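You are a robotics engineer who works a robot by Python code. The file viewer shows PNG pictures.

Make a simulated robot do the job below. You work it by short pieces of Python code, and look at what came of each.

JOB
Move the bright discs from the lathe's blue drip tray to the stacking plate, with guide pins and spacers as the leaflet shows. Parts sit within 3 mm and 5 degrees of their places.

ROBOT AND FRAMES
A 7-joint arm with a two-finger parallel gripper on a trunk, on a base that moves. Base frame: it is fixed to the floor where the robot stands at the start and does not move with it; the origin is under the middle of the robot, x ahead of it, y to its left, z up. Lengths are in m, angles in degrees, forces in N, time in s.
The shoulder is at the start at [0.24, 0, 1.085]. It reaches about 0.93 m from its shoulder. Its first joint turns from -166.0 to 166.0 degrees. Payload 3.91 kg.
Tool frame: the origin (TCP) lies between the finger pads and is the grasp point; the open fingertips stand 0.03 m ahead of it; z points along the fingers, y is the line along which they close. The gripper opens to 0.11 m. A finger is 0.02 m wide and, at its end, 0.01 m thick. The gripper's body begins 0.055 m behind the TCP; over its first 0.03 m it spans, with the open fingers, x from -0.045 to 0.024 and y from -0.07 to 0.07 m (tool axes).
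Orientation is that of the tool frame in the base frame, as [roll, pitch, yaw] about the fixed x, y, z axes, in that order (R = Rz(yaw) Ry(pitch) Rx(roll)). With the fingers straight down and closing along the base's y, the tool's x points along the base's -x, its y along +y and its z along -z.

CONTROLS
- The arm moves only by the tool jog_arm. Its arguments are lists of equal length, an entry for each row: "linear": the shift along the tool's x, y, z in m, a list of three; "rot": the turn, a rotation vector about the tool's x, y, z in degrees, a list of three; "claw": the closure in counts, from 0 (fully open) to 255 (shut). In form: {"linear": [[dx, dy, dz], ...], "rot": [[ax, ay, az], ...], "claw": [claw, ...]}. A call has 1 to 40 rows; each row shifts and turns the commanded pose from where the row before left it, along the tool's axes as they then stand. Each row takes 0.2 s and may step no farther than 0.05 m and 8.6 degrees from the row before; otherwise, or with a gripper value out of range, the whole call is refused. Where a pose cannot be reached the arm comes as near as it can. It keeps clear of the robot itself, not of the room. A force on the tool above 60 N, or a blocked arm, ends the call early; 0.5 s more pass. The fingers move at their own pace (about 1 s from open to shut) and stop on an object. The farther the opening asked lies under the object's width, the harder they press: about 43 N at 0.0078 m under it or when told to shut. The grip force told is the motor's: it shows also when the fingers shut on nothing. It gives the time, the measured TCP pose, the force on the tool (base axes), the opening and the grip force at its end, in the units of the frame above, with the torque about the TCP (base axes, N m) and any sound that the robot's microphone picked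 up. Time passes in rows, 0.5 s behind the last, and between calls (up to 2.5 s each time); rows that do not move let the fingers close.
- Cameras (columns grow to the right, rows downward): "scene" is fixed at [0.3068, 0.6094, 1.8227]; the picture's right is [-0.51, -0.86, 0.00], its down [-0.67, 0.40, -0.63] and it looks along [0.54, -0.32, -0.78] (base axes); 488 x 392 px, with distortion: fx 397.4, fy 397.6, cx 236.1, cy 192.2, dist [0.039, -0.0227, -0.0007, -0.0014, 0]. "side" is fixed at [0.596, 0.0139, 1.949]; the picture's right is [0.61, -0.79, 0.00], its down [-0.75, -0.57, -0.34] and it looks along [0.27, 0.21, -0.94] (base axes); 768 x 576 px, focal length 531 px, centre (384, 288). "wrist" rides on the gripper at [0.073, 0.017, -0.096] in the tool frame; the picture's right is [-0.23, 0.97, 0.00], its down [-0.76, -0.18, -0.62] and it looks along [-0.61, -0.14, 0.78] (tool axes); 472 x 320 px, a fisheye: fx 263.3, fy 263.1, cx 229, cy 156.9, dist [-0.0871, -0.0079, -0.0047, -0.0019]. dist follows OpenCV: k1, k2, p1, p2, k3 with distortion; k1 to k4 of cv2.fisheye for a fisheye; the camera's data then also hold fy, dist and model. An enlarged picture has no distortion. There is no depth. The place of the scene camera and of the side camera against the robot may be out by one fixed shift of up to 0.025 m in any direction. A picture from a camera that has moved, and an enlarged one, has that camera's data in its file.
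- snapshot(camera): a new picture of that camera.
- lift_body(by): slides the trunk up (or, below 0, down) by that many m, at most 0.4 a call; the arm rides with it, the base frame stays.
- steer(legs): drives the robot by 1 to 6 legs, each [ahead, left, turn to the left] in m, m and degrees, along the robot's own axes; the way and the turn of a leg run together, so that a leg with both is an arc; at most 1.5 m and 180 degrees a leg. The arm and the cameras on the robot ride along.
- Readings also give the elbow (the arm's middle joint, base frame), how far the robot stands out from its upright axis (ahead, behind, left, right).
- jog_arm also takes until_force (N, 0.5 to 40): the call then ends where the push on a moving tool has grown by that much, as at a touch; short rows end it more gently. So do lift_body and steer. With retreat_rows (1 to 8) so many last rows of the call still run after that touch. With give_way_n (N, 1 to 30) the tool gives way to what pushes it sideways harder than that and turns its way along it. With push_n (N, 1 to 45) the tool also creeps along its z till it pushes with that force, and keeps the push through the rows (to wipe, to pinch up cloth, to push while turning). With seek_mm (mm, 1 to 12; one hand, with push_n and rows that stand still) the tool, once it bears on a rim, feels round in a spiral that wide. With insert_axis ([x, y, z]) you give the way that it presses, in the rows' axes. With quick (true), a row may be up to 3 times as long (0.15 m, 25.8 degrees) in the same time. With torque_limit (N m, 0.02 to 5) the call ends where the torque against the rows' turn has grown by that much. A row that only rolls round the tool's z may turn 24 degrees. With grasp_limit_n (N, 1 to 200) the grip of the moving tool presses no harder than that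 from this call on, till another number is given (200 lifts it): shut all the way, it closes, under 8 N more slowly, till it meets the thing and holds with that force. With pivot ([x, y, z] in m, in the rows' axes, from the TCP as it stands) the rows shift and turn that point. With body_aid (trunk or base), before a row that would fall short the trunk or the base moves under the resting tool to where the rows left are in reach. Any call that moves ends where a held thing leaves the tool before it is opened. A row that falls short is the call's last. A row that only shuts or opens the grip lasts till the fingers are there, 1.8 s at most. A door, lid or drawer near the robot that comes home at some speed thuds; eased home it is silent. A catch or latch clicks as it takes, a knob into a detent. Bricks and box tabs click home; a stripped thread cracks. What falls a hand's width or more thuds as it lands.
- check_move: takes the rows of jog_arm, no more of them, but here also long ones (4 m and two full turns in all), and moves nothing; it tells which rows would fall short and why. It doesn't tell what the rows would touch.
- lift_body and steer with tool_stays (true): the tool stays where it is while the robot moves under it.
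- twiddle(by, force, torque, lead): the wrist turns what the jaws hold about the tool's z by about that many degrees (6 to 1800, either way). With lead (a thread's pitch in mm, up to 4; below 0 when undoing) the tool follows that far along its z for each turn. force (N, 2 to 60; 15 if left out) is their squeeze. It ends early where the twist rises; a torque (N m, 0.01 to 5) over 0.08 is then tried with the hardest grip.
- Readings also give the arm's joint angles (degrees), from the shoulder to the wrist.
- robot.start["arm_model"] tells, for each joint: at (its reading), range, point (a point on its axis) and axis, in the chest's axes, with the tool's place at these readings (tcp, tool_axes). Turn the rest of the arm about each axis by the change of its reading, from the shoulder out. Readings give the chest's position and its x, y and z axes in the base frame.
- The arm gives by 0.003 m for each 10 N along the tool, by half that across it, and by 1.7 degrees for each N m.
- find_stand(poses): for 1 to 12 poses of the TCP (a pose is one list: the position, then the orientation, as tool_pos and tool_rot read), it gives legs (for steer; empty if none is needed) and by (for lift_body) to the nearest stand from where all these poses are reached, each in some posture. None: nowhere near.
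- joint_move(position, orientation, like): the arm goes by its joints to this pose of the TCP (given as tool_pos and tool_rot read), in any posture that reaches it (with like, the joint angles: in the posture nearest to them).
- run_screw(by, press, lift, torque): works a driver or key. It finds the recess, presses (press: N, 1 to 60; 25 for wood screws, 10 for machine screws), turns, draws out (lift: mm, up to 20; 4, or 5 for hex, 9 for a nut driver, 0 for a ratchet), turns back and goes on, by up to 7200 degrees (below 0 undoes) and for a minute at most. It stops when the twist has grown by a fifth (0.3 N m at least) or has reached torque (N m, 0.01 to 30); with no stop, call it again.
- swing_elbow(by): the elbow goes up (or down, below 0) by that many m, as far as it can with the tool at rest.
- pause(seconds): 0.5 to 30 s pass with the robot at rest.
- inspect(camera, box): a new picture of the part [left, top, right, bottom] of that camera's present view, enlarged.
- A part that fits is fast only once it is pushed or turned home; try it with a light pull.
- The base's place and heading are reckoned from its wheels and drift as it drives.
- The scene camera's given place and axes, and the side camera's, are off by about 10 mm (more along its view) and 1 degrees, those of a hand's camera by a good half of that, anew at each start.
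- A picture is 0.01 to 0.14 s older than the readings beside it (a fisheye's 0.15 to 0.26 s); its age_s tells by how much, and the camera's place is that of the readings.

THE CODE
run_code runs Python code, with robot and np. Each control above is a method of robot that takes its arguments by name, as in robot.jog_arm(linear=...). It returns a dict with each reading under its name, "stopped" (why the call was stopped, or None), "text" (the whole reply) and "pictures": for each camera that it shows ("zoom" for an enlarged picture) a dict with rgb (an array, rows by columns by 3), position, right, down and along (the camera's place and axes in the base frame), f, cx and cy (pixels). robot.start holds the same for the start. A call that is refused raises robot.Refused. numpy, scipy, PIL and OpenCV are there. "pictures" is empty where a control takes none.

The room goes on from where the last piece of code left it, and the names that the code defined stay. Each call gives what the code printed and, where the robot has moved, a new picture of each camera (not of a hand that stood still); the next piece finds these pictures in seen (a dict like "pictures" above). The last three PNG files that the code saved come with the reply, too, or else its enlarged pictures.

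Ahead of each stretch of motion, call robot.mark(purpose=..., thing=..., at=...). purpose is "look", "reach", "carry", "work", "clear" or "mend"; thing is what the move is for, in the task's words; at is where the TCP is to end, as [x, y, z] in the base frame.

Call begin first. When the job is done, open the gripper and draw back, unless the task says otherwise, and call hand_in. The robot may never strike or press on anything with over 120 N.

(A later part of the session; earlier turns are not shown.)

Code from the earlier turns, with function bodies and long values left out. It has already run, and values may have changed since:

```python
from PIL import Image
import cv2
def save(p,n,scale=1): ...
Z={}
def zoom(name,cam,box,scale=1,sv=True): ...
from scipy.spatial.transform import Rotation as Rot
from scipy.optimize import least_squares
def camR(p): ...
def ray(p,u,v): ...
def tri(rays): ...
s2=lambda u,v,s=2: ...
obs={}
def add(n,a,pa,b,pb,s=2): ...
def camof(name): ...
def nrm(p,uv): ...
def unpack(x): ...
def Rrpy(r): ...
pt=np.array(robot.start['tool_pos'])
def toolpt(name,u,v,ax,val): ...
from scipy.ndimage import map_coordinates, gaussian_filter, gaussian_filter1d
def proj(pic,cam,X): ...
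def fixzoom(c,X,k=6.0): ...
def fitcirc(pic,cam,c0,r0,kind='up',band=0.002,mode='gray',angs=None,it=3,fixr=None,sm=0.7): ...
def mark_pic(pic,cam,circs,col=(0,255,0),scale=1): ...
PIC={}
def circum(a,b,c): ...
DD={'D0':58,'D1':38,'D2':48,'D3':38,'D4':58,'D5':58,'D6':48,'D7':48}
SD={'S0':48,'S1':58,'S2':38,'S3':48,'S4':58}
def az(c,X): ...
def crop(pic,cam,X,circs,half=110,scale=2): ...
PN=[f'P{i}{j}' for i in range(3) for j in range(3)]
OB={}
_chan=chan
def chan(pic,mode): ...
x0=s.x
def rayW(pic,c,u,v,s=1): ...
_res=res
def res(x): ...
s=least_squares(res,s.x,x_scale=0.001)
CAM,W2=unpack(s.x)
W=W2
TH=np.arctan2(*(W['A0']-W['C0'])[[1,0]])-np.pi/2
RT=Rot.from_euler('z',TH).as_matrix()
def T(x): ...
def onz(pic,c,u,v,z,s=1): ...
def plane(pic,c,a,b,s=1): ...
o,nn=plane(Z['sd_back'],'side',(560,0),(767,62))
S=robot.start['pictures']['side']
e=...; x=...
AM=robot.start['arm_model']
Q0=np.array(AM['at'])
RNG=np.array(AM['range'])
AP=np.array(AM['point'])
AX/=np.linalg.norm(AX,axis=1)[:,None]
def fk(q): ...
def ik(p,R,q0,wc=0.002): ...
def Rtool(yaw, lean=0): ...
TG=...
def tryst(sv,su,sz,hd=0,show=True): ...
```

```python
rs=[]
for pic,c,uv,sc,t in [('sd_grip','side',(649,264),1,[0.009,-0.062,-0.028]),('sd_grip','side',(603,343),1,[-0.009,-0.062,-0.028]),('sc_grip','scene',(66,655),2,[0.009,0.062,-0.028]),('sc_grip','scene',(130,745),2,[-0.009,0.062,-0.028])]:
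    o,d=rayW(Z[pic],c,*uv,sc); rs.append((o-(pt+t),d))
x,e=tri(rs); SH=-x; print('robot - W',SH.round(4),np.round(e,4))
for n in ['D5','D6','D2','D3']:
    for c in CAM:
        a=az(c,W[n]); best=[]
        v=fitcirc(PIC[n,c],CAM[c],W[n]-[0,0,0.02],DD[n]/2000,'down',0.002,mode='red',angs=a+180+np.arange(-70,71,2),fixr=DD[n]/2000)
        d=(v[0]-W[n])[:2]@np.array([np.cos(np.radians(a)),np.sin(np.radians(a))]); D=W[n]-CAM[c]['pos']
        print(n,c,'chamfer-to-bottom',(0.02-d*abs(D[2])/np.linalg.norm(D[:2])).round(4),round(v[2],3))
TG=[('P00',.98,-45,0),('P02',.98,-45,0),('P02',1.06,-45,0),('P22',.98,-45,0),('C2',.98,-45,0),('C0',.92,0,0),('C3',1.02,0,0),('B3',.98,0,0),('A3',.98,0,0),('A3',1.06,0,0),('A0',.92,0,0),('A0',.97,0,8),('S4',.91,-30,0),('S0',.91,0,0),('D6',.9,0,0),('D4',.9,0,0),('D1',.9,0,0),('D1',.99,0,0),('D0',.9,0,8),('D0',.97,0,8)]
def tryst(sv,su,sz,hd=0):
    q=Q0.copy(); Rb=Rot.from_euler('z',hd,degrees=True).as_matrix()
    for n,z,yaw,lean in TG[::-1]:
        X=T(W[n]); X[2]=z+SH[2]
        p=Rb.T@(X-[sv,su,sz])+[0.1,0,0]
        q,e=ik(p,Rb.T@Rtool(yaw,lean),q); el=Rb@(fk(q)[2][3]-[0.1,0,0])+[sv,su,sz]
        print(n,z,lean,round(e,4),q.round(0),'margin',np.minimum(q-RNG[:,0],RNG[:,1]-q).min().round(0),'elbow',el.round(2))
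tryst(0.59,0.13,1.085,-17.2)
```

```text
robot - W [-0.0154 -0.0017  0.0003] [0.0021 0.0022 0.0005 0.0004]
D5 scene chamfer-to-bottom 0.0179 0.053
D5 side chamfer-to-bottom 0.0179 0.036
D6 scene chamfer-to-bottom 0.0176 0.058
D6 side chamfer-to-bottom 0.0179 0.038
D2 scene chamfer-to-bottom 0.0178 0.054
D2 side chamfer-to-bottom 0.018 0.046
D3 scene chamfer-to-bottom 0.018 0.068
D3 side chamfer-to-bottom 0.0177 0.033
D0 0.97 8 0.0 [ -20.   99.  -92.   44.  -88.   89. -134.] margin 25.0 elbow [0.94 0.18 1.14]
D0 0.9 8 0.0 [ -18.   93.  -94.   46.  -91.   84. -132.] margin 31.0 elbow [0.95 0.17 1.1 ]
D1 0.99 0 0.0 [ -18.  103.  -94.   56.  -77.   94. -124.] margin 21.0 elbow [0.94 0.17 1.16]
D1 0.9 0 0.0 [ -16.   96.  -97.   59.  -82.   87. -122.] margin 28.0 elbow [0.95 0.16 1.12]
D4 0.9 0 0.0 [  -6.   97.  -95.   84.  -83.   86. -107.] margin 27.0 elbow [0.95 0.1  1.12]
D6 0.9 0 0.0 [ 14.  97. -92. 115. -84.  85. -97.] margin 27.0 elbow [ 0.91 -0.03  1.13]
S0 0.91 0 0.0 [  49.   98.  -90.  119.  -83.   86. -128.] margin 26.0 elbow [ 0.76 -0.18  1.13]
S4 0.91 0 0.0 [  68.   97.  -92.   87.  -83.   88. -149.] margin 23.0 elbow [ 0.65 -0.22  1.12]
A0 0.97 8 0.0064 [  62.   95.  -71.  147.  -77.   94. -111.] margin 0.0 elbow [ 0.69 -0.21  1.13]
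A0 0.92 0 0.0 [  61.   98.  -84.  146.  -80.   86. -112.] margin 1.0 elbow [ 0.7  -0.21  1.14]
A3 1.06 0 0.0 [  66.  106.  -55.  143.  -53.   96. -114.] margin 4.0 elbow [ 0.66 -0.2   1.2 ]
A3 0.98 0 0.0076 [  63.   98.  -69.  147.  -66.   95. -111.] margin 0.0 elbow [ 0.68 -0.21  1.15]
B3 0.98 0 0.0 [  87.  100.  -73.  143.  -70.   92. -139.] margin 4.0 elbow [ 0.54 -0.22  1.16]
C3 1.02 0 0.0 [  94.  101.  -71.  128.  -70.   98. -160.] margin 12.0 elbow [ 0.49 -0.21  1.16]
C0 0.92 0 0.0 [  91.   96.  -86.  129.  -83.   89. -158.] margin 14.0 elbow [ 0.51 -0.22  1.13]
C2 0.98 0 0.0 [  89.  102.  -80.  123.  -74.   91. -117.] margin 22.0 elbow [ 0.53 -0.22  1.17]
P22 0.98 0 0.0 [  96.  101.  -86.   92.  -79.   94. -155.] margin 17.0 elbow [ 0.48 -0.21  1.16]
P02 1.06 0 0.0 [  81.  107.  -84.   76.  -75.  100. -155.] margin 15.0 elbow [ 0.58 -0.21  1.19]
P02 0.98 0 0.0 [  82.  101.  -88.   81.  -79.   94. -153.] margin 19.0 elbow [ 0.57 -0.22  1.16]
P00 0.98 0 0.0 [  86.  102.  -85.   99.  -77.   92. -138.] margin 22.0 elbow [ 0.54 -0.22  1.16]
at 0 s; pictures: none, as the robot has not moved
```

```python
tryst(0.567,0.125,1.085,-17.2)
LOG=[]
def rd(r,show=True):
    global last
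    last=r; LOG.append({k:v for k,v in r.items() if k not in('pictures',)})
    if show: print('t',r['t'],'pos',np.round(r['tool_pos'],4),'rot',np.round(r['tool_rot'],2),'F',r['wrist_force'],'Tq',r['wrist_torque'],'w',r['grip_width'],'gf',r['gripper_force'],'stop',r['stopped'],'\n   q',r['joint angles'])
    return r
robot.mark(purpose='reach',thing='guide pins (stand at the bench)',at=[0.596,0.62,1.167])
r=rd(robot.steer(legs=[[0.249,0.285,0]])); print(r['text'])
```

```text
D0 0.97 8 0.0 [ -28.   98.  -92.   26.  -89.   90. -143.] margin 24.0 elbow [0.91 0.23 1.13]
D0 0.9 8 0.0 [ -26.   92.  -93.   31.  -91.   84. -140.] margin 29.0 elbow [0.92 0.21 1.1 ]
D1 0.99 0 0.0 [ -22.  102.  -96.   45.  -77.   95. -130.] margin 20.0 elbow [0.91 0.19 1.16]
D1 0.9 0 0.0 [ -21.   95.  -97.   49.  -82.   88. -128.] margin 27.0 elbow [0.92 0.18 1.11]
D4 0.9 0 0.0 [  -9.   97.  -95.   78.  -82.   86. -111.] margin 27.0 elbow [0.93 0.11 1.12]
D6 0.9 0 0.0 [  12.   97.  -92.  110.  -84.   86. -100.] margin 27.0 elbow [ 0.89 -0.02  1.13]
S0 0.91 0 0.0 [  46.   98.  -90.  114.  -83.   87. -129.] margin 26.0 elbow [ 0.76 -0.18  1.13]
S4 0.91 0 0.0 [  65.   96.  -93.   84.  -83.   88. -148.] margin 24.0 elbow [ 0.65 -0.22  1.12]
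A0 0.97 8 0.0 [  61.  100.  -74.  146.  -78.   88. -111.] margin 1.0 elbow [ 0.67 -0.21  1.16]
A0 0.92 0 0.0 [  58.   98.  -85.  143.  -81.   87. -112.] margin 4.0 elbow [ 0.69 -0.21  1.14]
A3 1.06 0 0.0 [  62.  106.  -58.  139.  -55.   97. -114.] margin 8.0 elbow [ 0.66 -0.2   1.2 ]
A3 0.98 0 0.0 [  62.  102.  -71.  146.  -68.   91. -112.] margin 1.0 elbow [ 0.66 -0.21  1.17]
B3 0.98 0 0.0 [  82.  101.  -74.  140.  -71.   92. -138.] margin 7.0 elbow [ 0.54 -0.23  1.16]
C3 1.02 0 0.0 [  90.  101.  -72.  126.  -70.   97. -159.] margin 13.0 elbow [ 0.49 -0.22  1.17]
C0 0.92 0 0.0 [  86.   97.  -87.  127.  -83.   89. -157.] margin 15.0 elbow [ 0.52 -0.23  1.13]
C2 0.98 0 0.0 [  85.  102.  -81.  120.  -75.   91. -116.] margin 22.0 elbow [ 0.53 -0.23  1.17]
P22 0.98 0 0.0 [  93.  101.  -86.   91.  -79.   94. -154.] margin 18.0 elbow [ 0.48 -0.22  1.16]
P02 1.06 0 0.0 [  77.  107.  -84.   74.  -75.  100. -154.] margin 15.0 elbow [ 0.58 -0.22  1.19]
P02 0.98 0 0.0 [  79.  101.  -89.   79.  -79.   94. -152.] margin 20.0 elbow [ 0.56 -0.23  1.16]
P00 0.98 0 0.0 [  83.  102.  -86.   97.  -78.   92. -137.] margin 22.0 elbow [ 0.54 -0.23  1.16]
t 3.1 pos [0.5918 0.6243 1.1668] rot [ 179.9    0.  -179.7] F [0.0, -0.2, 0.8] Tq [-0.04, 0.02, 0.0] w 0.11 gf 0.1 stop None 
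   q [-7.6, 112.5, -56.7, 113.5, -54.4, 108.2, -46.1]
t: 3.1
tool_pos: [0.5918, 0.6243, 1.1668]
tool_rot: [179.9, 0.0, -179.7]
wrist_force: [0.0, -0.2, 0.8]
wrist_torque: [-0.04, 0.02, 0.0]
grip_width: 0.11
gripper_force: 0.1
joint angles: [-7.6, 112.5, -56.7, 113.5, -54.4, 108.2, -46.1]
elbow: [0.8046, 0.3621, 1.2439]
trunk travel left (down, up): [-0.6, 0.082]
robot x, y, heading: [0.2487, 0.2892, 0.2]
stands out: [0.634, 0.34, 0.404, 0.34]
chest position: [0.3871, 0.2888, 1.0848]
chest axes: [[1.0, 0.0042, -0.0002], [-0.0042, 1.0, -0.0001], [0.0002, 0.0001, 1.0]]
at 3 s; pictures: scene, wrist, side
```

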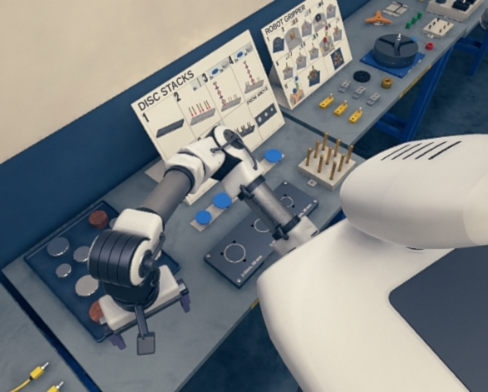

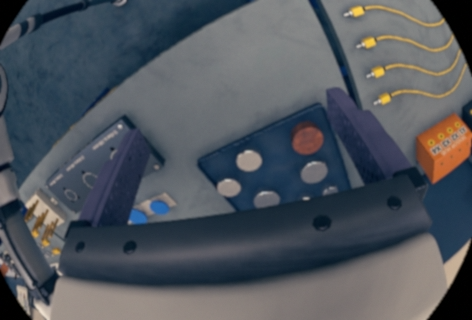

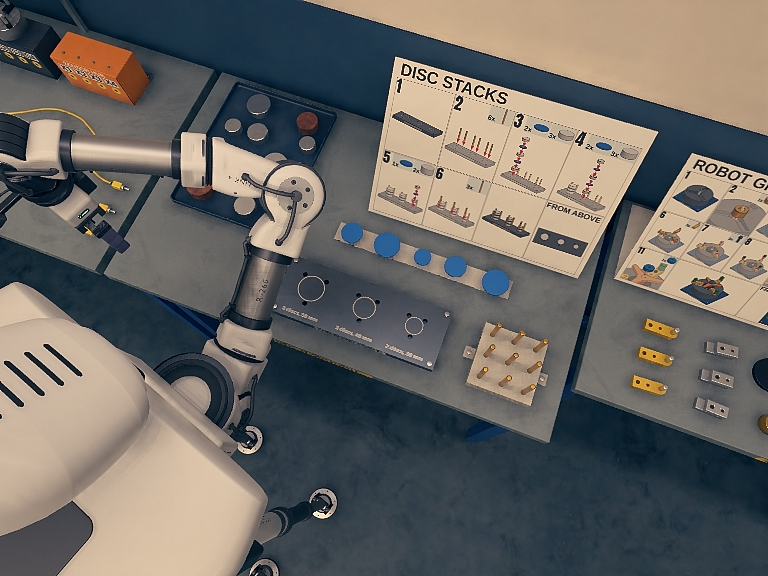

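```python
WK=np.array([[263.3,0,229],[0,263.1,156.9],[0,0,1]]); WD=np.array([-0.0871,-0.0079,-0.0047,-0.0019])
def fish(q):
    q=np.atleast_2d(q); r=np.hypot(q[:,0],q[:,1]); th=np.arctan2(r,q[:,2]); td=th*(1+WD[0]*th**2+WD[1]*th**4+WD[2]*th**6+WD[3]*th**8)
    return np.c_[q[:,0]/r*td*263.3+229,q[:,1]/r*td*263.1+156.9]
def wzoom(cam,X,half=40):
    u,v=fish((np.array(X)-cam['pos'])@cam['R'])[0]
    if not(0<u<472 and 0<v<320): return None
    u=np.clip(u,half,472-half); v=np.clip(v,half,320-half)
    return robot.inspect(camera='wrist',box=[int(u-half),int(v-half),int(u+half),int(v+half)])['pictures']['zoom']
w=seen['wrist']; Rt=Rrpy(last['tool_rot']); pt=np.array(last['tool_pos'])
print(Rt.T@(w['position']-pt),Rt.T@camR(w))
camw=dict(pos=w['position']-SH,R=camR(w))
ims=[]
for X in [W['D6']*.5+W['D4']*.25+W['D7']*.25,W['B0'],W['S0']]:
    p=wzoom(camw,X,62)
    cs=[(W[n],DD[n]/2000) for n in DD]+[(W[n],SD[n]/2000) for n in SD]+[(W[g+i],.005) for g in 'ABC' for i in '123']
    ims.append(cv2.dilate(mark_pic(p,camw,cs),np.ones((1,1))))
Image.fromarray(np.hstack(ims)).save('a.png')
```

```text
[ 0.07181105  0.01734778 -0.09826987] [[-0.22894536 -0.76110941 -0.60687436]
 [ 0.97343877 -0.17837222 -0.14352809]
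 [ 0.00099105 -0.62361512  0.7817309 ]]
at 3 s; pictures: a.png
```

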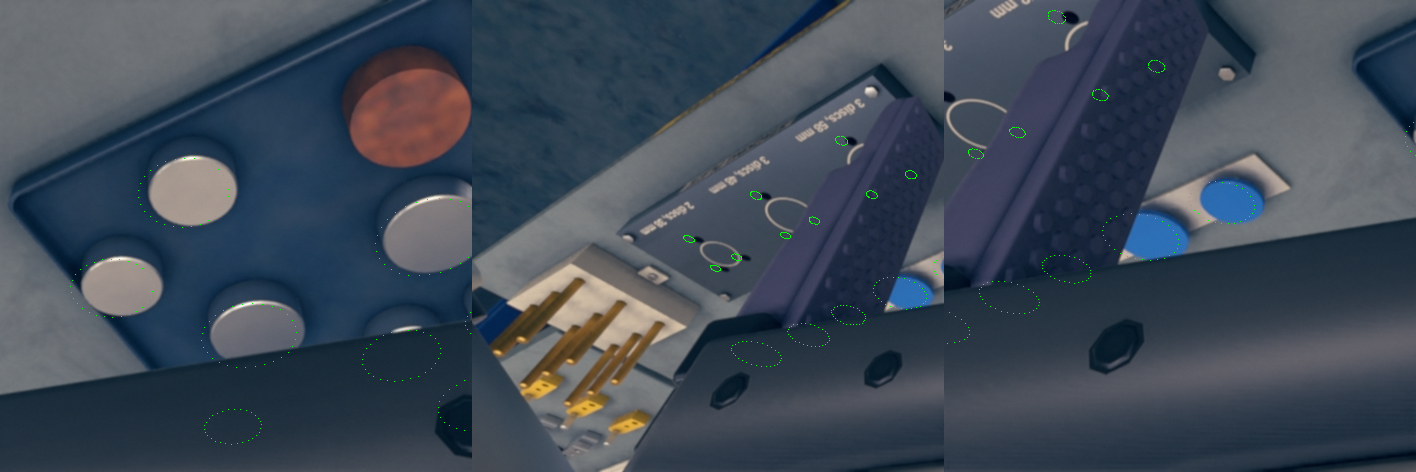

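```python
# features: name -> (centre, radius, kind, channel, arc)
def feats(lst):
    F={}
    for n in lst:
        if n[0] in 'ABC' and n[1]=='0': F[n]=(W[n],{'A':.02766,'B':.02297,'C':.01815}[n[0]],'ring','gray',None)
        elif n[0] in 'ABC': F[n]=(W[n],.0052,'up','gray',None)
        elif n[0]=='D': F[n]=(W[n],DD[n]/2000-.0001,'down','red',None)
        elif n[0]=='S': F[n]=(W[n],SD[n]/2000-.0001,'down','blue','far')
        elif n[0]=='P': F[n]=(W[n],.0049,'up','b','far')
    return F
def edges(pic,cam,c,r,kind,mode,arc,band,okfun=None,nth=72):
    key=('img',mode)
    if key not in pic: pic[key]=gaussian_filter(chan(pic,mode),0.8)
    img=pic[key]; d=c-cam['pos']; a=np.arctan2(d[1],d[0])
    th=np.linspace(0,2*np.pi,nth,endpoint=False) if arc is None else a+np.radians(np.linspace(-85,85,nth//2))+(np.pi if arc=='near' else 0)
    rr=r+np.linspace(-min(band,r*.8),band,61)
    X=c+np.stack([np.outer(np.cos(th),rr),np.outer(np.sin(th),rr),np.zeros((len(th),61))],-1)
    uv=proj(pic,cam,X.reshape(-1,3)); pr=map_coordinates(img,[uv[:,1],uv[:,0]],order=1,mode='nearest').reshape(len(th),61)
    H,Wd=img.shape; ins=((uv[:,0]>1)&(uv[:,0]<Wd-2)&(uv[:,1]>1)&(uv[:,1]<H-2)).reshape(len(th),61).all(1)
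    if kind=='ring':
        w=np.clip(pr-(pr.max(1,keepdims=True)*.5+pr.min(1,keepdims=True)*.5),0,None); re=(w*rr).sum(1)/(w.sum(1)+1e-9); con=pr.max(1)-np.maximum(pr[:,0],pr[:,-1])
    else:
        g=np.gradient(pr,axis=1); g=g if kind=='up' else (-g if kind=='down' else abs(g))
        g=gaussian_filter1d(g,1.5,axis=1); i=np.clip(g.argmax(1),1,59); n=np.arange(len(th))
        den=g[n,i-1]-2*g[n,i]+g[n,i+1]; dd=np.clip(0.5*(g[n,i-1]-g[n,i+1])/np.where(abs(den)<1e-9,1,den),-1,1)
        re=rr[i]+dd*(rr[1]-rr[0]); con=abs(pr[n,np.minimum(i+12,60)]-pr[n,np.maximum(i-12,0)])*((i>2)&(i<58))
    E=c+np.c_[np.cos(th)*re,np.sin(th)*re,0*re]; q=(E-cam['pos'])@cam['R']; ok=ins&(con>10)
    if okfun is not None: ok&=okfun(q,E,cam)
    return (q/np.linalg.norm(q,axis=1)[:,None])[ok]
HE=dict(t=np.array([0.073,0.017,-0.097]),R=Rt.T@camR(w))
def hand_ok(width,extra=None):
    def f(q,E,cam):
        d=q@HE['R'].T; o=HE['t']; ok=np.ones(len(q),bool)
        boxes=[((-.05,-.075,-.12),(.026,.075,-.052))]
        for sg in(1,-1):
            y=sorted([sg*(width/2-.002),sg*(width/2+.0165)]); boxes.append(((-.0125,y[0],-.06),(.0125,y[1],.004)))
            y=sorted([sg*(width/2-.002),sg*(width/2+.011)]); boxes.append(((-.0125,y[0],0),(.0125,y[1],.032)))
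        for lo,hi in boxes+(extra or []):
            t1=(np.array(lo)-o)/d;t2=(np.array(hi)-o)/d
            tn=np.minimum(t1,t2).max(1); tf=np.maximum(t1,t2).min(1); ok&=~((tn<tf)&(tf>0)&(tn<1))
        return ok
    return f
def pnp(cam,F,pics,okfun,bands=(.004,.002,.0012,.001),verbose=True,prior=0.02):
    cam=dict(cam); c0=dict(cam)
    for band in bands:
        E={n:edges(pics[n],cam,*F[n],band,okfun) for n in F if pics.get(n) is not None}
        E={n:e for n,e in E.items() if len(e)>=12}; ks=list(E)
        def mk(x): return dict(pos=cam['pos']+x[:3],R=Rot.from_rotvec(x[3:6]).as_matrix()@cam['R'])
        def f(x,split=False):
            c=mk(x); r=[]
            for j,n in enumerate(ks):
                d=E[n]@c['R'].T; t=(F[n][0][2]-c['pos'][2])/d[:,2]; X=c['pos']+d*t[:,None]
                r.append((np.linalg.norm((X-F[n][0])[:,:2],axis=1)-F[n][1]-x[6+j])*1000)
            if split: return r
            return np.concatenate(r+[x[6:]/0.0004*.3,(c['pos']-c0['pos'])/prior*.1,Rot.from_matrix(c['R']@c0['R'].T).as_rotvec()/prior*.03])
        s=least_squares(f,np.zeros(6+len(ks)),loss='cauchy',f_scale=band*120,x_scale=0.001); r=f(s.x,True); cam=mk(s.x)
    if verbose: print(' '.join(f'{n}:{len(a)}/{np.median(abs(a)):.2f}' for n,a in zip(ks,r)))
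    return cam
def grab(cam,F,half=None):
    pics={}; done=[]
    for n,(c,r,*_) in F.items():
        th=np.linspace(0,6.28,12); ring=c+np.c_[np.cos(th),np.sin(th),0*th]*(r+.005)
        for p in done:
            uv=proj(p,cam,ring)
            if (uv>3).all() and (uv<468).all(): pics[n]=p;break
        else:
            uv=fish((ring-cam['pos'])@cam['R']); h=half or int(min(150,max(44,np.ptp(uv,axis=0).max()*.62)))
            p=wzoom(cam,c,h); pics[n]=p
            if p is not None: done.append(p)
    return pics
ps=[wzoom(camw,X,62) for X in [W['D6']*.5+W['D4']*.25+W['D7']*.25,W['B0'],W['S0']]]
hp=[(0,'D6',193,191),(0,'D7',121,286),(0,'D4',438,232),(1,'B3',293,196),(1,'C3',226,240),(1,'C1',274,258),(2,'S0',288,201),(2,'A3',127,17)]
def f(x):
    c=dict(pos=camw['pos']+x[:3],R=Rot.from_rotvec(x[3:]).as_matrix()@camw['R'])
    return np.r_[np.concatenate([proj(ps[i],c,W[n])[0]-[u,v] for i,n,u,v in hp]),x[:3]/.01,x[3:]/.01]
s1=least_squares(f,np.zeros(6),loss='soft_l1'); print(s1.x.round(4),s1.fun.round(1))
cam=dict(pos=camw['pos']+s1.x[:3],R=Rot.from_rotvec(s1.x[3:]).as_matrix()@camw['R'])
F=feats(['D6','D7','D5','D4','C0','C1','C2','C3','B0','B3','A3','S0'])
pics=grab(cam,F); cam=pnp(cam,F,pics,hand_ok(.11),bands=(.003,.002,.0016,.0016))
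print(cam['pos']-camw['pos'],np.degrees(Rot.from_matrix(cam['R']@camw['R'].T).as_rotvec()))
VIEWS=[dict(cam=cam,pos=pt,R=Rt,wpos=w['position'],wR=camR(w),w=0.5)]
Image.fromarray(np.hstack([mark_pic(pics[n],cam,[F[k][:2] for k in F]) for n in ['D6','C0','S0']])).save('a.png')
```

```text
[-0.0015 -0.0042  0.0046  0.0031  0.0016 -0.0075] [ 0.4 -0.9  1.4 -0.5 -1.   1.   0.1 -0.1  0.5 -0.4 -0.4 -0.5  0.4  0.8
 -1.9  0.5 -0.1 -0.4  0.5  0.3  0.2 -0.8]
D6:72/0.08 D7:59/0.09 D4:54/0.11 C0:50/0.12 C2:42/0.28 C3:68/0.29 B0:13/0.01 B3:70/0.21
[-0.00177424 -0.00557769  0.00706226] [ 0.28387448  0.31848724 -0.21872416]
at 3 s; pictures: a.png
```

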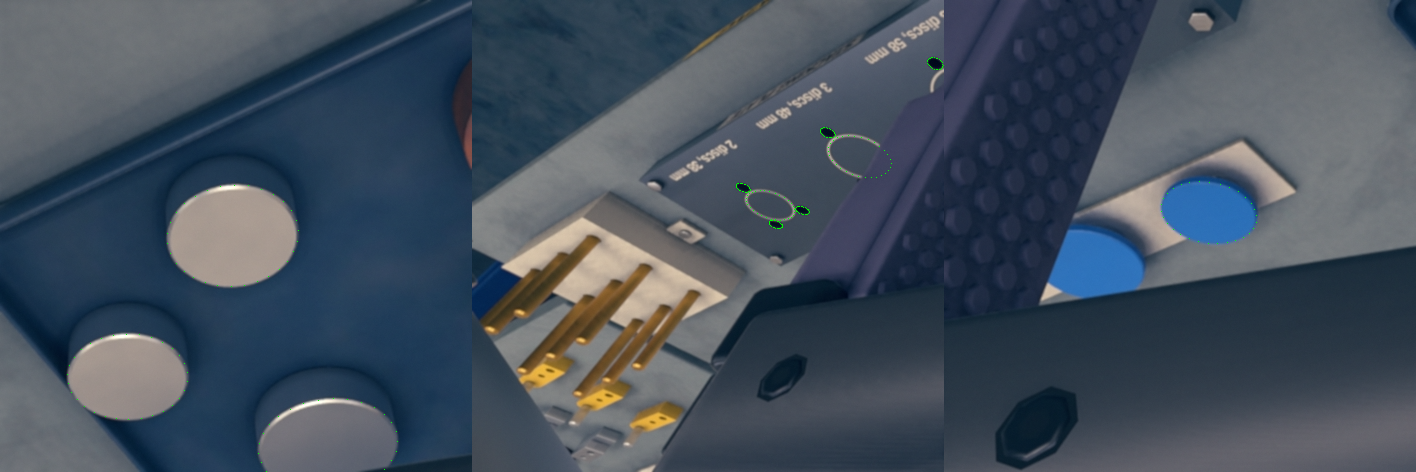

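```python
from scipy.spatial.transform import Slerp
def hand_ok(width,extra=None):
    def f(q,E,cam):
        d=q@HE['R'].T; o=HE['t']; ok=np.ones(len(q),bool)
        boxes=[((-.05,-.075,-.12),(.0243,.075,-.0547))]
        for sg in(1,-1):
            y=sorted([sg*(width/2-.0015),sg*(width/2+.0155)]); boxes.append(((-.012,y[0],-.06),(.012,y[1],.004)))
            y=sorted([sg*(width/2-.0015),sg*(width/2+.010)]); boxes.append(((-.012,y[0],0),(.012,y[1],.0315)))
        for lo,hi in boxes+(extra or []):
            t1=(np.array(lo)-o)/d;t2=(np.array(hi)-o)/d
            tn=np.minimum(t1,t2).max(1); tf=np.maximum(t1,t2).min(1); ok&=~((tn<tf)&(tf>0)&(tn<1))
        return ok
    return f
def cam2tool(cam):
    R=cam['R']@HE['R'].T; return cam['pos']-R@HE['t'],R
def tool2cam(p,R): return dict(pos=p+R@HE['t'],R=R@HE['R'])
def Wp(v,u,z): return RT@np.array([v,u,z])
def WR(yaw,lean=0): return RT@Rtool(yaw,lean)
def claw(w): return float(np.clip(round(255*(1-w/0.11)),0,255))
G=dict(R=np.eye(3),t=pt-cam2tool(cam)[0]); print('robot-W',G['t'])
def w2r(p): return G['R']@p+G['t']
CUR=[G['R'].T@(pt-G['t']),G['R'].T@Rt]; CLAW=0
def rows_from(poses,start):
    p,R=start; L=[];A=[]
    for p2,R2 in poses:
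        L.append((R.T@(p2-p)).tolist()); A.append(np.degrees(Rot.from_matrix(R.T@R2).as_rotvec()).tolist()); p,R=p2,R2
    return L,A
def showT(p,R):
    e=Rot.from_matrix(RT.T@R@np.diag([-1.,1,-1])).as_euler('xyz',degrees=True); return f'{T(p).round(4)} tilt {e[:2].round(2)} yaw {e[2]:.2f}'
print(showT(*CUR))
def tp(n,z,dv=0,du=0):
    x=T(W[n]); return Wp(x[0]+dv,x[1]+du,z)
seq=[(Wp(.87,-.03,1.08),WR(-30)),(tp('P00',1.02),WR(-45)),(tp('P02',.98),WR(-45)),(tp('P22',1.02),WR(-45)),(tp('A1',1.02),WR(-45)),(tp('A1',.98),WR(-45)),(tp('A0',.92),WR(0)),(tp('A3',.98),WR(0)),(tp('A3',1.03),WR(0)),(tp('A0',.97),WR(0,8))]
L,A=rows_from(seq,CUR); print(robot.check_move(linear=L,rot=A,claw=[0]*len(L))['text'])
seq=[(tp('D0',.97),WR(0,8)),(tp('D0',.9),WR(0,8)),(tp('D1',.9),WR(0)),(tp('S0',.95),WR(0)),(tp('S4',.91),WR(-30)),(tp('C0',.92),WR(0)),(tp('C3',1.02),WR(0))]
L,A=rows_from(seq,CUR); print(robot.check_move(linear=L,rot=A,claw=[0]*len(L))['text'])
```

```text
robot-W [-0.01416875  0.00333445 -0.00755154]
[0.7625 0.414  1.1744] tilt [0.1 0. ] yaw -16.90
every row is in reach
every row is in reach
at 3 s; pictures: scene, wrist, side
```

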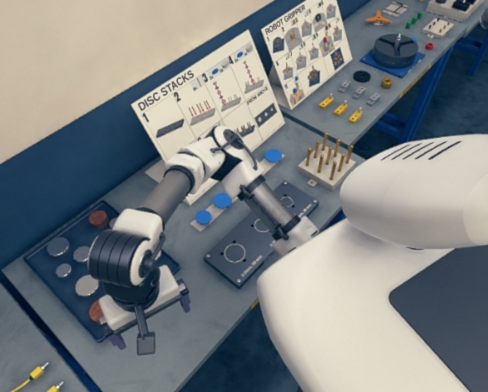

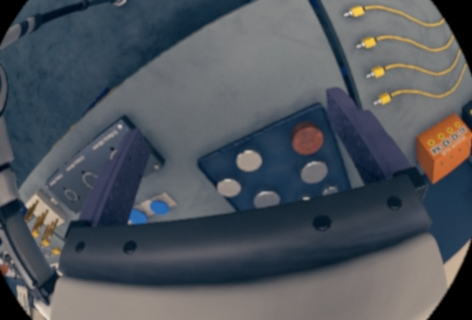

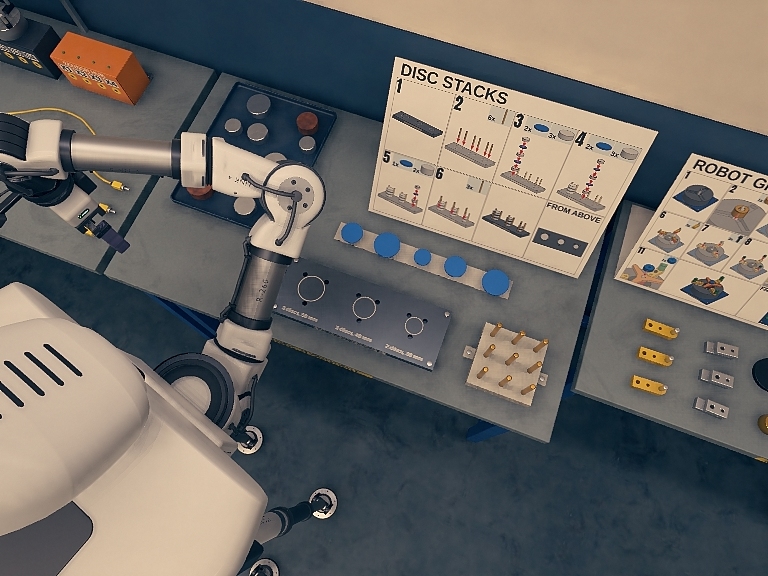

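```python
def path(wps,start=None,vmax=0.046,acc=0.016,v0=0.004,v1=0.003,rmax=7.5):
    """wps: (p,R,corner radius). returns poses per row and the waypoint parameter of each"""
    P=[np.array((start or CUR)[0])]+[np.array(w[0]) for w in wps]; Rs=[(start or CUR)[1]]+[w[1] for w in wps]; rad=[0]+[w[2] if len(w)>2 else 0 for w in wps]
    n=len(P); Ls=[max(np.linalg.norm(P[i+1]-P[i]),1e-6) for i in range(n-1)]
    cut=[[0,0] for _ in range(n)]
    for i in range(1,n-1): cut[i]=[min(rad[i]/Ls[i-1],.5 if i>1 else .98),min(rad[i]/Ls[i],.5 if i<n-2 else .98)]
    us=np.linspace(0,n-1,(n-1)*300+1); sl=Slerp(np.arange(n),Rot.from_matrix(Rs)); pts=[]
    def lin(u):
        i=min(int(u),n-2); return P[i]+(P[i+1]-P[i])*(u-i)
    for u in us:
        x=lin(u)
        for i in range(1,n-1):
            a,b=cut[i]
            if a>0 and i-a<=u<=i+b:
                t=(u-(i-a))/a*.5 if u<=i else .5+(u-i)/b*.5
                x=(1-t)**2*lin(i-a)+2*t*(1-t)*P[i]+t*t*lin(i+b)
        pts.append(x)
    pts=np.array(pts); RR=sl(us); dl=np.linalg.norm(np.diff(pts,axis=0),axis=1); da=np.degrees((RR[:-1].inv()*RR[1:]).magnitude())
    ds=np.maximum(dl,da*vmax/rmax)+1e-9; tg=np.diff(pts,axis=0)/(dl[:,None]+1e-12)
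    kap=np.r_[0,np.linalg.norm(np.diff(tg,axis=0),axis=1)/(ds[1:]+ds[:-1])*2,0]
    v=np.clip(np.sqrt(acc*1.3/(kap+1e-6)),0.008,vmax); v[0]=v0; v[-1]=v1
    for i in range(1,len(v)): v[i]=min(v[i],np.sqrt(v[i-1]**2+2*acc*ds[i-1]))
    for i in range(len(v)-2,-1,-1): v[i]=min(v[i],np.sqrt(v[i+1]**2+2*acc*.7*ds[i]))
    t=np.r_[0,np.cumsum(ds/((v[1:]+v[:-1])/2))]; N=int(np.ceil(t[-1]-1e-6)); tt=np.linspace(0,t[-1],N+1)[1:]; uu=np.clip(np.interp(tt,t,us),0,n-1)
    return [(np.array([np.interp(u,us,pts[:,k]) for k in range(3)]),sl(u).as_matrix()) for u in uu],uu
def meas(r): return np.array(r['tool_pos']),Rrpy(r['tool_rot'])
def run(poses,claws,show=True,**kw):
    global CUR,CLAW
    L,A=rows_from(poses,CUR); p0,R0=meas(last)
    r=rd(robot.jog_arm(linear=L,rot=A,claw=[float(c) for c in claws],**kw),show)
    p1,R1=meas(r); est=CUR[0]+G['R'].T@(p1-p0)
    if r['stopped'] or np.linalg.norm(est-poses[-1][0])>0.005 or 'push_n' in kw:
        print('  ended early/off; short of aim by',T(poses[-1][0]-est).round(4)); print('  ',r['text'].split('\n')[0]); CUR=[est,poses[-1][1] if np.degrees(Rot.from_matrix(G['R'].T@R1@poses[-1][1].T).magnitude())<1.5 else G['R'].T@R1]
    else: CUR=list(poses[-1])
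    CLAW=claws[-1]
    for k in r:
        if 'sound' in k or 'heard' in k: print('  SOUND',r[k])
    return r
def go(wps,cl=None,cl_from=0.0,pre=(),post=(),show=True,pk={},**kw):
    poses,uu=path(wps,**pk); claws=[CLAW if (cl is None or u<cl_from) else cl for u in uu]
    if pre: claws=[(pre[-1] if (cl is None or u<cl_from) else cl) for u in uu]
    poses=[tuple(CUR)]*len(pre)+poses+[poses[-1]]*len(post); claws=list(pre)+claws+list(post)
    return run(poses,claws,show,**kw)
def locate(lst,extra=None,bands=(.004,.002,.0012,.001),store=True,sv=None,upd=True,F=None,prior=0.02):
    global CUR,LP
    cam=tool2cam(*CUR); F=F or feats(lst); pics=grab(cam,F)
    cam=pnp(cam,F,pics,hand_ok(last['grip_width'],extra),bands,prior=prior); p,R=cam2tool(cam); LP=(cam,F,pics)
    print(' seen',showT(p,R),'| moved by mm',(T(p-CUR[0])*1000).round(2))
    pm,Rm=meas(last); ww=next(x for x in pics.values() if x is not None)
    if store: VIEWS.append(dict(cam=cam,pos=pm,R=Rm,wpos=np.array(ww['position']),wR=camR(ww),w=1,q=last['joint angles'],cmd=tuple(CUR)))
    if upd: CUR=[p,R]
    if sv: Image.fromarray(np.hstack([mark_pic(pics[n],cam,[F[k][:2] for k in F]) for n in sv if pics.get(n) is not None])).save('a.png')
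    return cam
robot.mark(purpose='reach',thing='guide pin 1',at=w2r(tp('P00',.975)).tolist())
go([(Wp(.88,.24,1.12),WR(-20),.12),(Wp(.89,-.03,1.065),WR(-33))],cl=claw(.03))
cam=locate([g+i for g in 'ABC' for i in '0123']+PN,sv=['A0','C0','P11'],bands=(.005,.003,.0015,.001))
```

```text
t 6.3 pos [0.8464 0.2378 1.0588] rot [-1.797e+02  1.000e-01  1.643e+02] F [0.5, 0.0, -0.6] Tq [-0.02, 0.02, 0.0] w 0.0305 gf 0.1 stop None 
   q [73.5, 104.1, -67.9, 123.6, -66.0, 100.0, -109.1]
B0:72/0.03 B1:65/0.02 B2:68/0.04 B3:68/0.03 C0:72/0.06 C1:72/0.03 C2:72/0.07 C3:72/0.03 P00:16/0.12 P10:12/0.10 P20:12/0.18
 seen [ 0.8922 -0.0272  1.0654] tilt [0.54 0.81] yaw -32.75 | moved by mm [2.23 2.81 0.41]
at 6 s; pictures: scene, wrist, side, a.png
```

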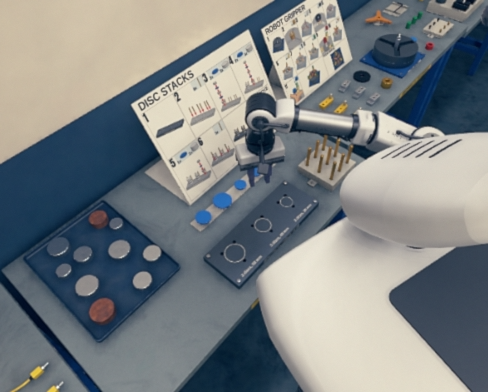

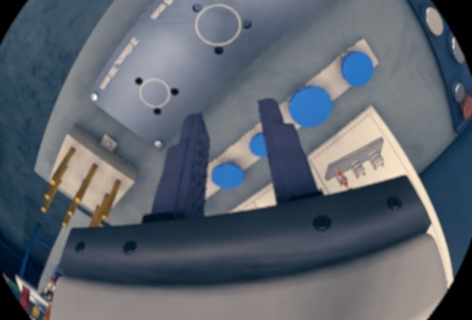

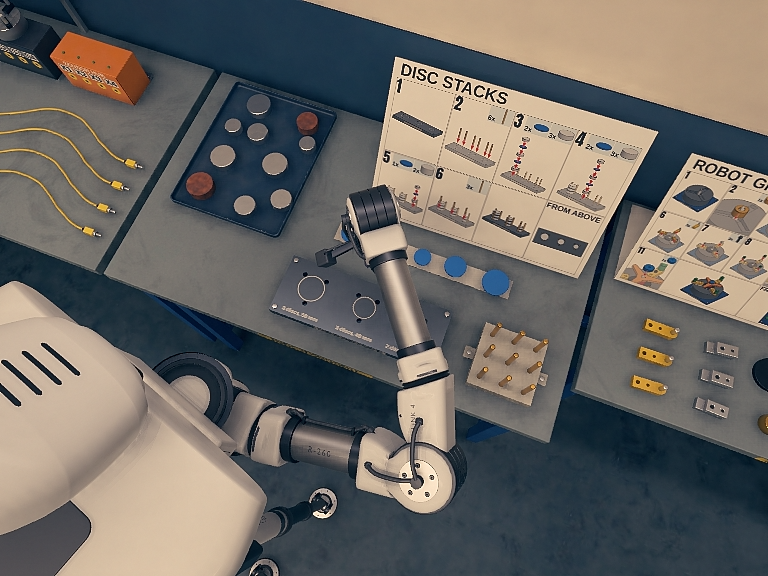

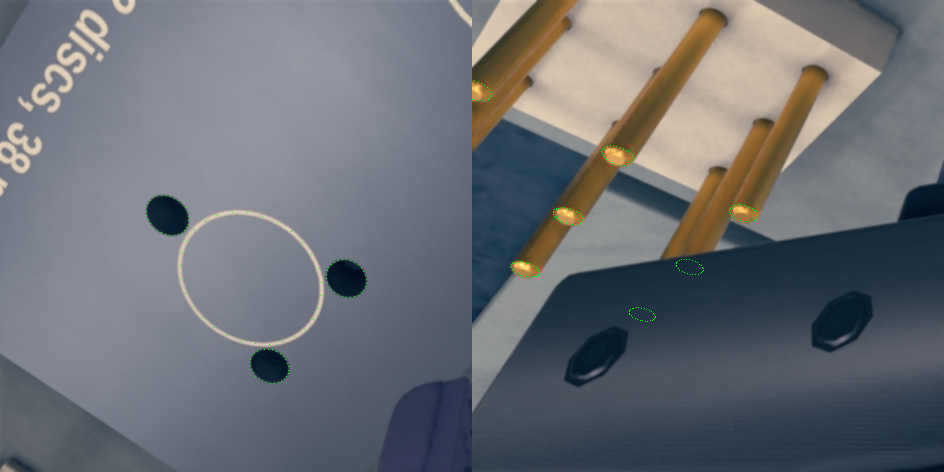

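```python
VIEWS.pop()
cam=locate([g+i for g in 'ABC' for i in '0123']+list(SD)+['D6','D7'],bands=(.002,.0012,.001))
zoom('w_f3','wrist',[150,100,250,200],2); zoom('w_f4','wrist',[230,85,330,185],2)
p=fixzoom('scene',CUR[0]); Z['sc_g2']=p; save(p,'sc_g2.png',2)
```

```text
B0:72/0.03 B1:65/0.03 B2:67/0.03 B3:69/0.05 C0:72/0.07 C1:72/0.04 C2:72/0.04 C3:72/0.03 S0:36/0.06 S1:36/0.03 S3:36/0.08 D7:63/0.28
 seen [ 0.8918 -0.0268  1.0652] tilt [0.5  0.63] yaw -32.75 | moved by mm [-0.42  0.38 -0.26]
at 6 s; pictures: w_f3.png, w_f4.png, sc_g2.png
```

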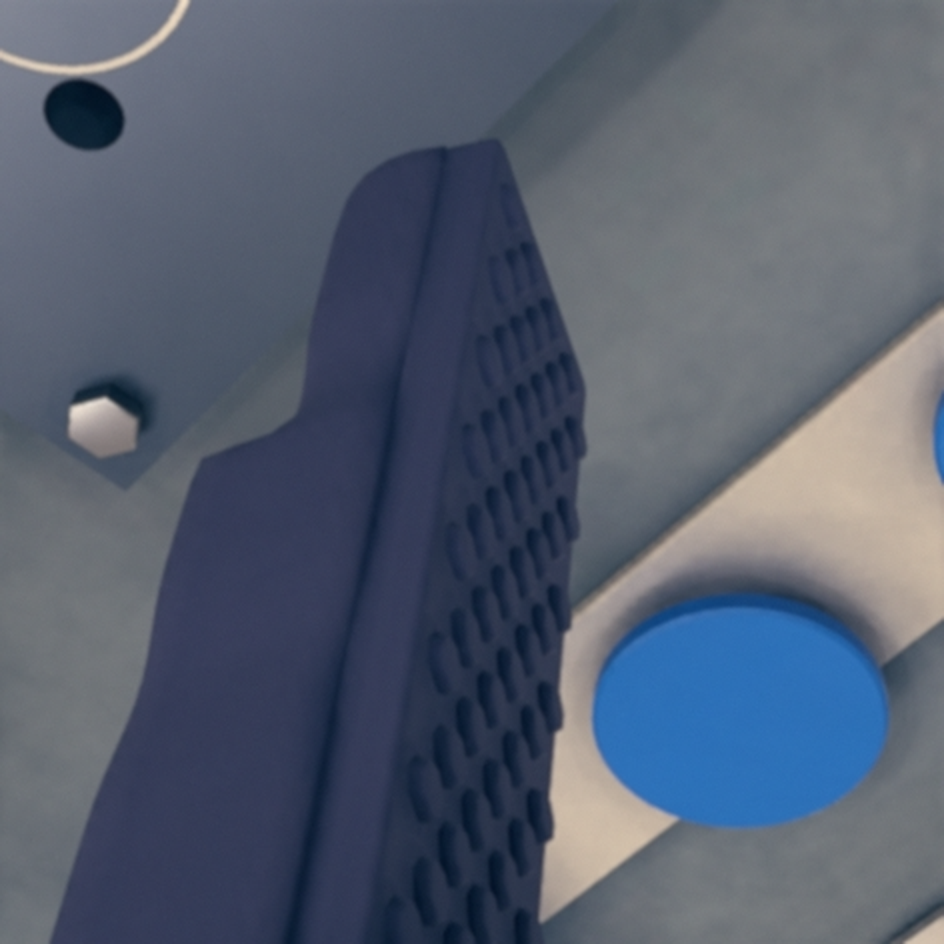

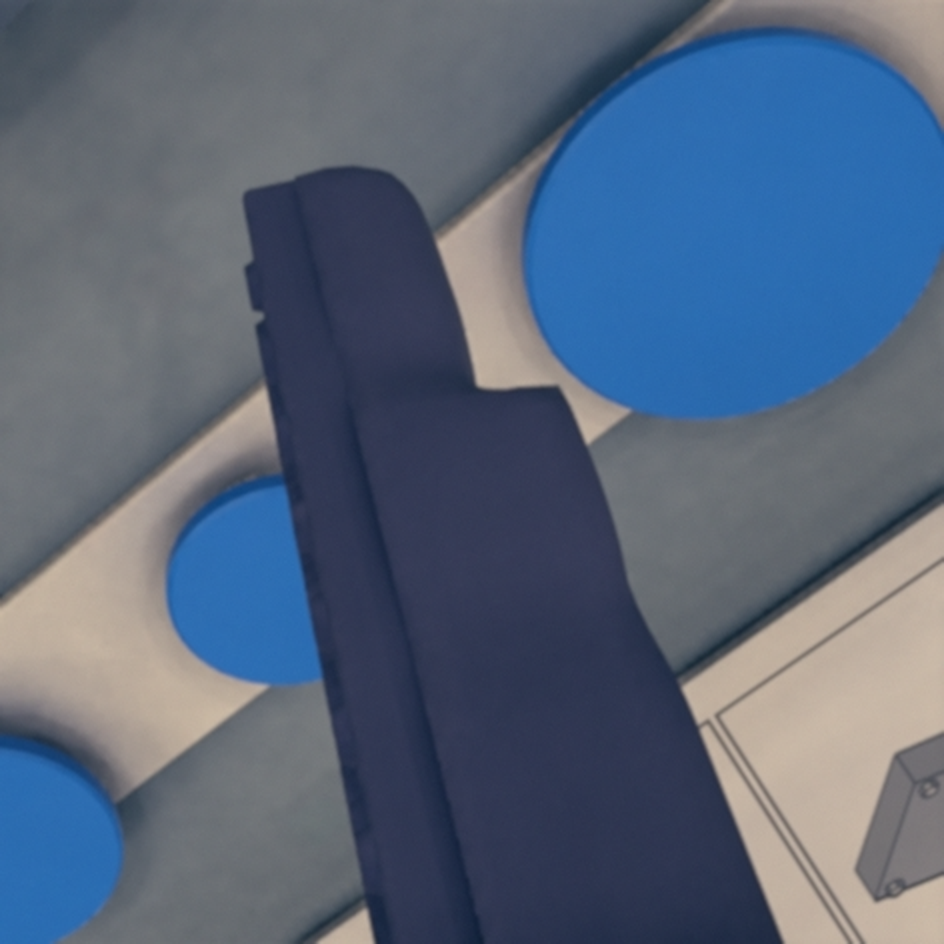

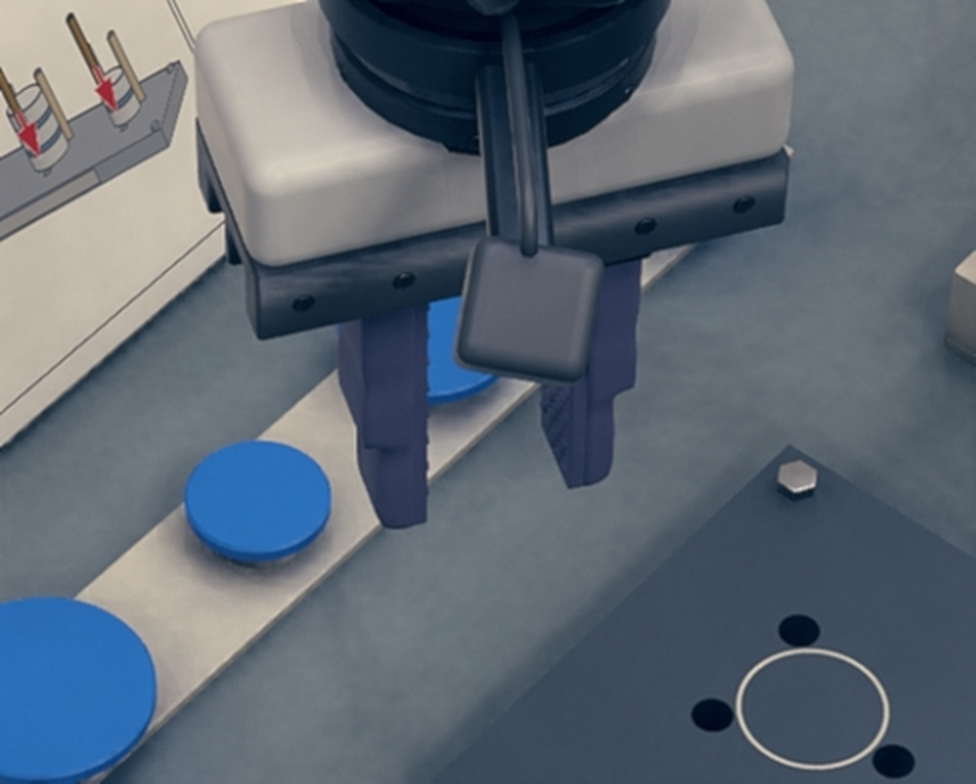

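```python
FP=[('w_f1',.11,-1,1,(655,184)),('w_f1',.11,-1,-1,(731,323)),('w_f2',.11,1,1,(108,293)),('w_f2',.11,1,-1,(107,422)),
    ('w_f3',.0305,-1,1,(499,139)),('w_f3',.0305,-1,-1,(586,388)),('w_f4',.0305,1,1,(243,192))]
FL=[('w_f1',.11,-1,1,(356,763)),('w_f1',.11,-1,-1,(572,725)),('w_f2',.11,1,1,(428,688)),('w_f2',.11,1,-1,(295,712)),('w_f3',.0305,-1,1,(372,944)),('w_f3',.0305,-1,-1,(538,944)),('w_f4',.0305,1,1,(385,944))]
SC=[(1,(426,522)),(-1,(568,489))]
HE0=dict(HE); EXTRA=[]
def calib(verbose=True):
    global HE,G,PAD
    def un(x):
        he=dict(pos=HE0['t']+x[:3],R=Rot.from_rotvec(x[3:6]).as_matrix()@HE0['R']); return he,Rot.from_rotvec(x[9:12]).as_matrix(),x[6:9],0.01+x[12],x[13]
    def f(x,split=False):
        he,GR,Gt,hw,off=un(x); a=[];b=[];c=[];d=[]
        for n,w_,sy,sx,uv in FP: a+=list((proj(Z[n],he,[sx*hw,sy*(w_/2+off),.03])[0]-s2(*uv))/1.5)
        for n,w_,sy,sx,uv in FL:
            e=proj(Z[n],he,[[sx*hw,sy*(w_/2+off),.03],[sx*hw,sy*(w_/2+off),-.04]]); t=e[1]-e[0]; t/=np.linalg.norm(t); q=np.array(s2(*uv))-e[0]; a.append((t[0]*q[1]-t[1]*q[0])/2.5)
        for i,V in enumerate(VIEWS):
            R=V['cam']['R']@he['R'].T; p=V['cam']['pos']-R@he['pos']
            b+=list(V['w']*(GR@(p-W['B0'])+W['B0']+Gt-V['pos'])/0.001)
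            c+=list(V['w']*Rot.from_matrix(GR@R@V['R'].T).as_rotvec()/0.002)+list(V['w']*Rot.from_matrix(GR@R@(V['wR']@HE0['R'].T).T).as_rotvec()/0.002)
            if i==1:
                for sy,uv in SC: d+=list((proj(Z['sc_g2'],CAM['scene'],p+R@[hw,sy*(.01525+off),.03])[0]-s2(*uv))/1.)
        pr=np.r_[x[:3]/.005,x[3:6]/.012,x[9:11]/.001,x[12]/.0005,(x[13]-.0003)/.0004]
        if split: return a,b,c,d
        return np.r_[a,b,c,d,pr]
    s=least_squares(f,np.zeros(14),x_scale=.001,loss='soft_l1'); he,GR,Gt,hw,off=un(s.x)
    HE=dict(t=he['pos'],R=he['R']); G=dict(R=GR,t=W['B0']+Gt-GR@W['B0']); PAD=(hw,off)
    sd=np.sqrt(np.diag(np.linalg.inv(s.jac.T@s.jac)))
    print('HE t',HE['t'].round(4),'dR',np.degrees(s.x[3:6]).round(2),'G',Gt.round(4),np.degrees(s.x[9:12]).round(2),'pad',np.round(PAD,4),'sd',(sd[:3]*1000).round(2),np.degrees(sd[3:6]).round(2))
    if verbose:
        for r_ in f(s.x,True): print(np.round(r_,1))
calib(); CUR=list(cam2tool(VIEWS[-1]['cam'])); print(showT(*CUR))
```

```text
HE t [ 0.0732  0.0144 -0.098 ] dR [-0.52  0.57  0.13] G [-0.0153 -0.0015 -0.0064] [-0.04 -0.01 -0.21] pad [0.0096 0.0003] sd [0.46 0.39 0.73] [0.13 0.12 0.18]
[ 0.   0.7 -1.  -0.3 -0.6 -0.1 -0.8 -0.5  0.6  0.1  0.3  1.6 -2.6  1.
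 -1.6 -0.5  0.7  0.3 -0.4  0.2  1. ]
[ 0.7 -1.   0.3 -0.3  0.4 -0.2]
[-1.2 -1.2 -1.3 -1.2 -1.2 -1.3  2.3  0.6  0.6  1.9  0.7  0.3]
[-3.5  1.9 -5.5  2.2]
[ 0.8938 -0.0258  1.065 ] tilt [-0.02  0.06] yaw -32.62
at 6 s; pictures: none, as the robot has not moved
```

```python
go([(tp('P00',1.04,0,.03),WR(-44),.04),(tp('P00',1.014),WR(-45))])
cam=locate(['C0','C1','C2','C3']+PN+['S4','S3'],sv=['P00','P10','C0'],bands=(.003,.0015,.001))
p=fixzoom('scene',CUR[0]-[0,0,.03]); Z['sc_g3']=p; save(p,'b.png',2)
```

```text
t 8.5 pos [ 9.2250e-01 -9.0000e-04  1.0073e+00] rot [-179.8    0.   152.1] F [-0.5, -0.5, -0.7] Tq [0.03, 0.01, 0.04] w 0.0305 gf 0.1 stop None 
   q [82.5, 100.2, -80.3, 95.1, -79.1, 98.7, -137.5]
P00:36/0.05 P10:36/0.03 P11:27/0.04 P12:36/0.11 P20:36/0.05 P21:36/0.03 P22:30/0.08 S4:36/0.05 S3:36/0.06
 seen [ 0.8954 -0.2759  1.0152] tilt [-0.23 -0.31] yaw -45.24 | moved by mm [-3.03 -0.17  1.19]
at 9 s; pictures: scene, wrist, side, a.png, b.png
```

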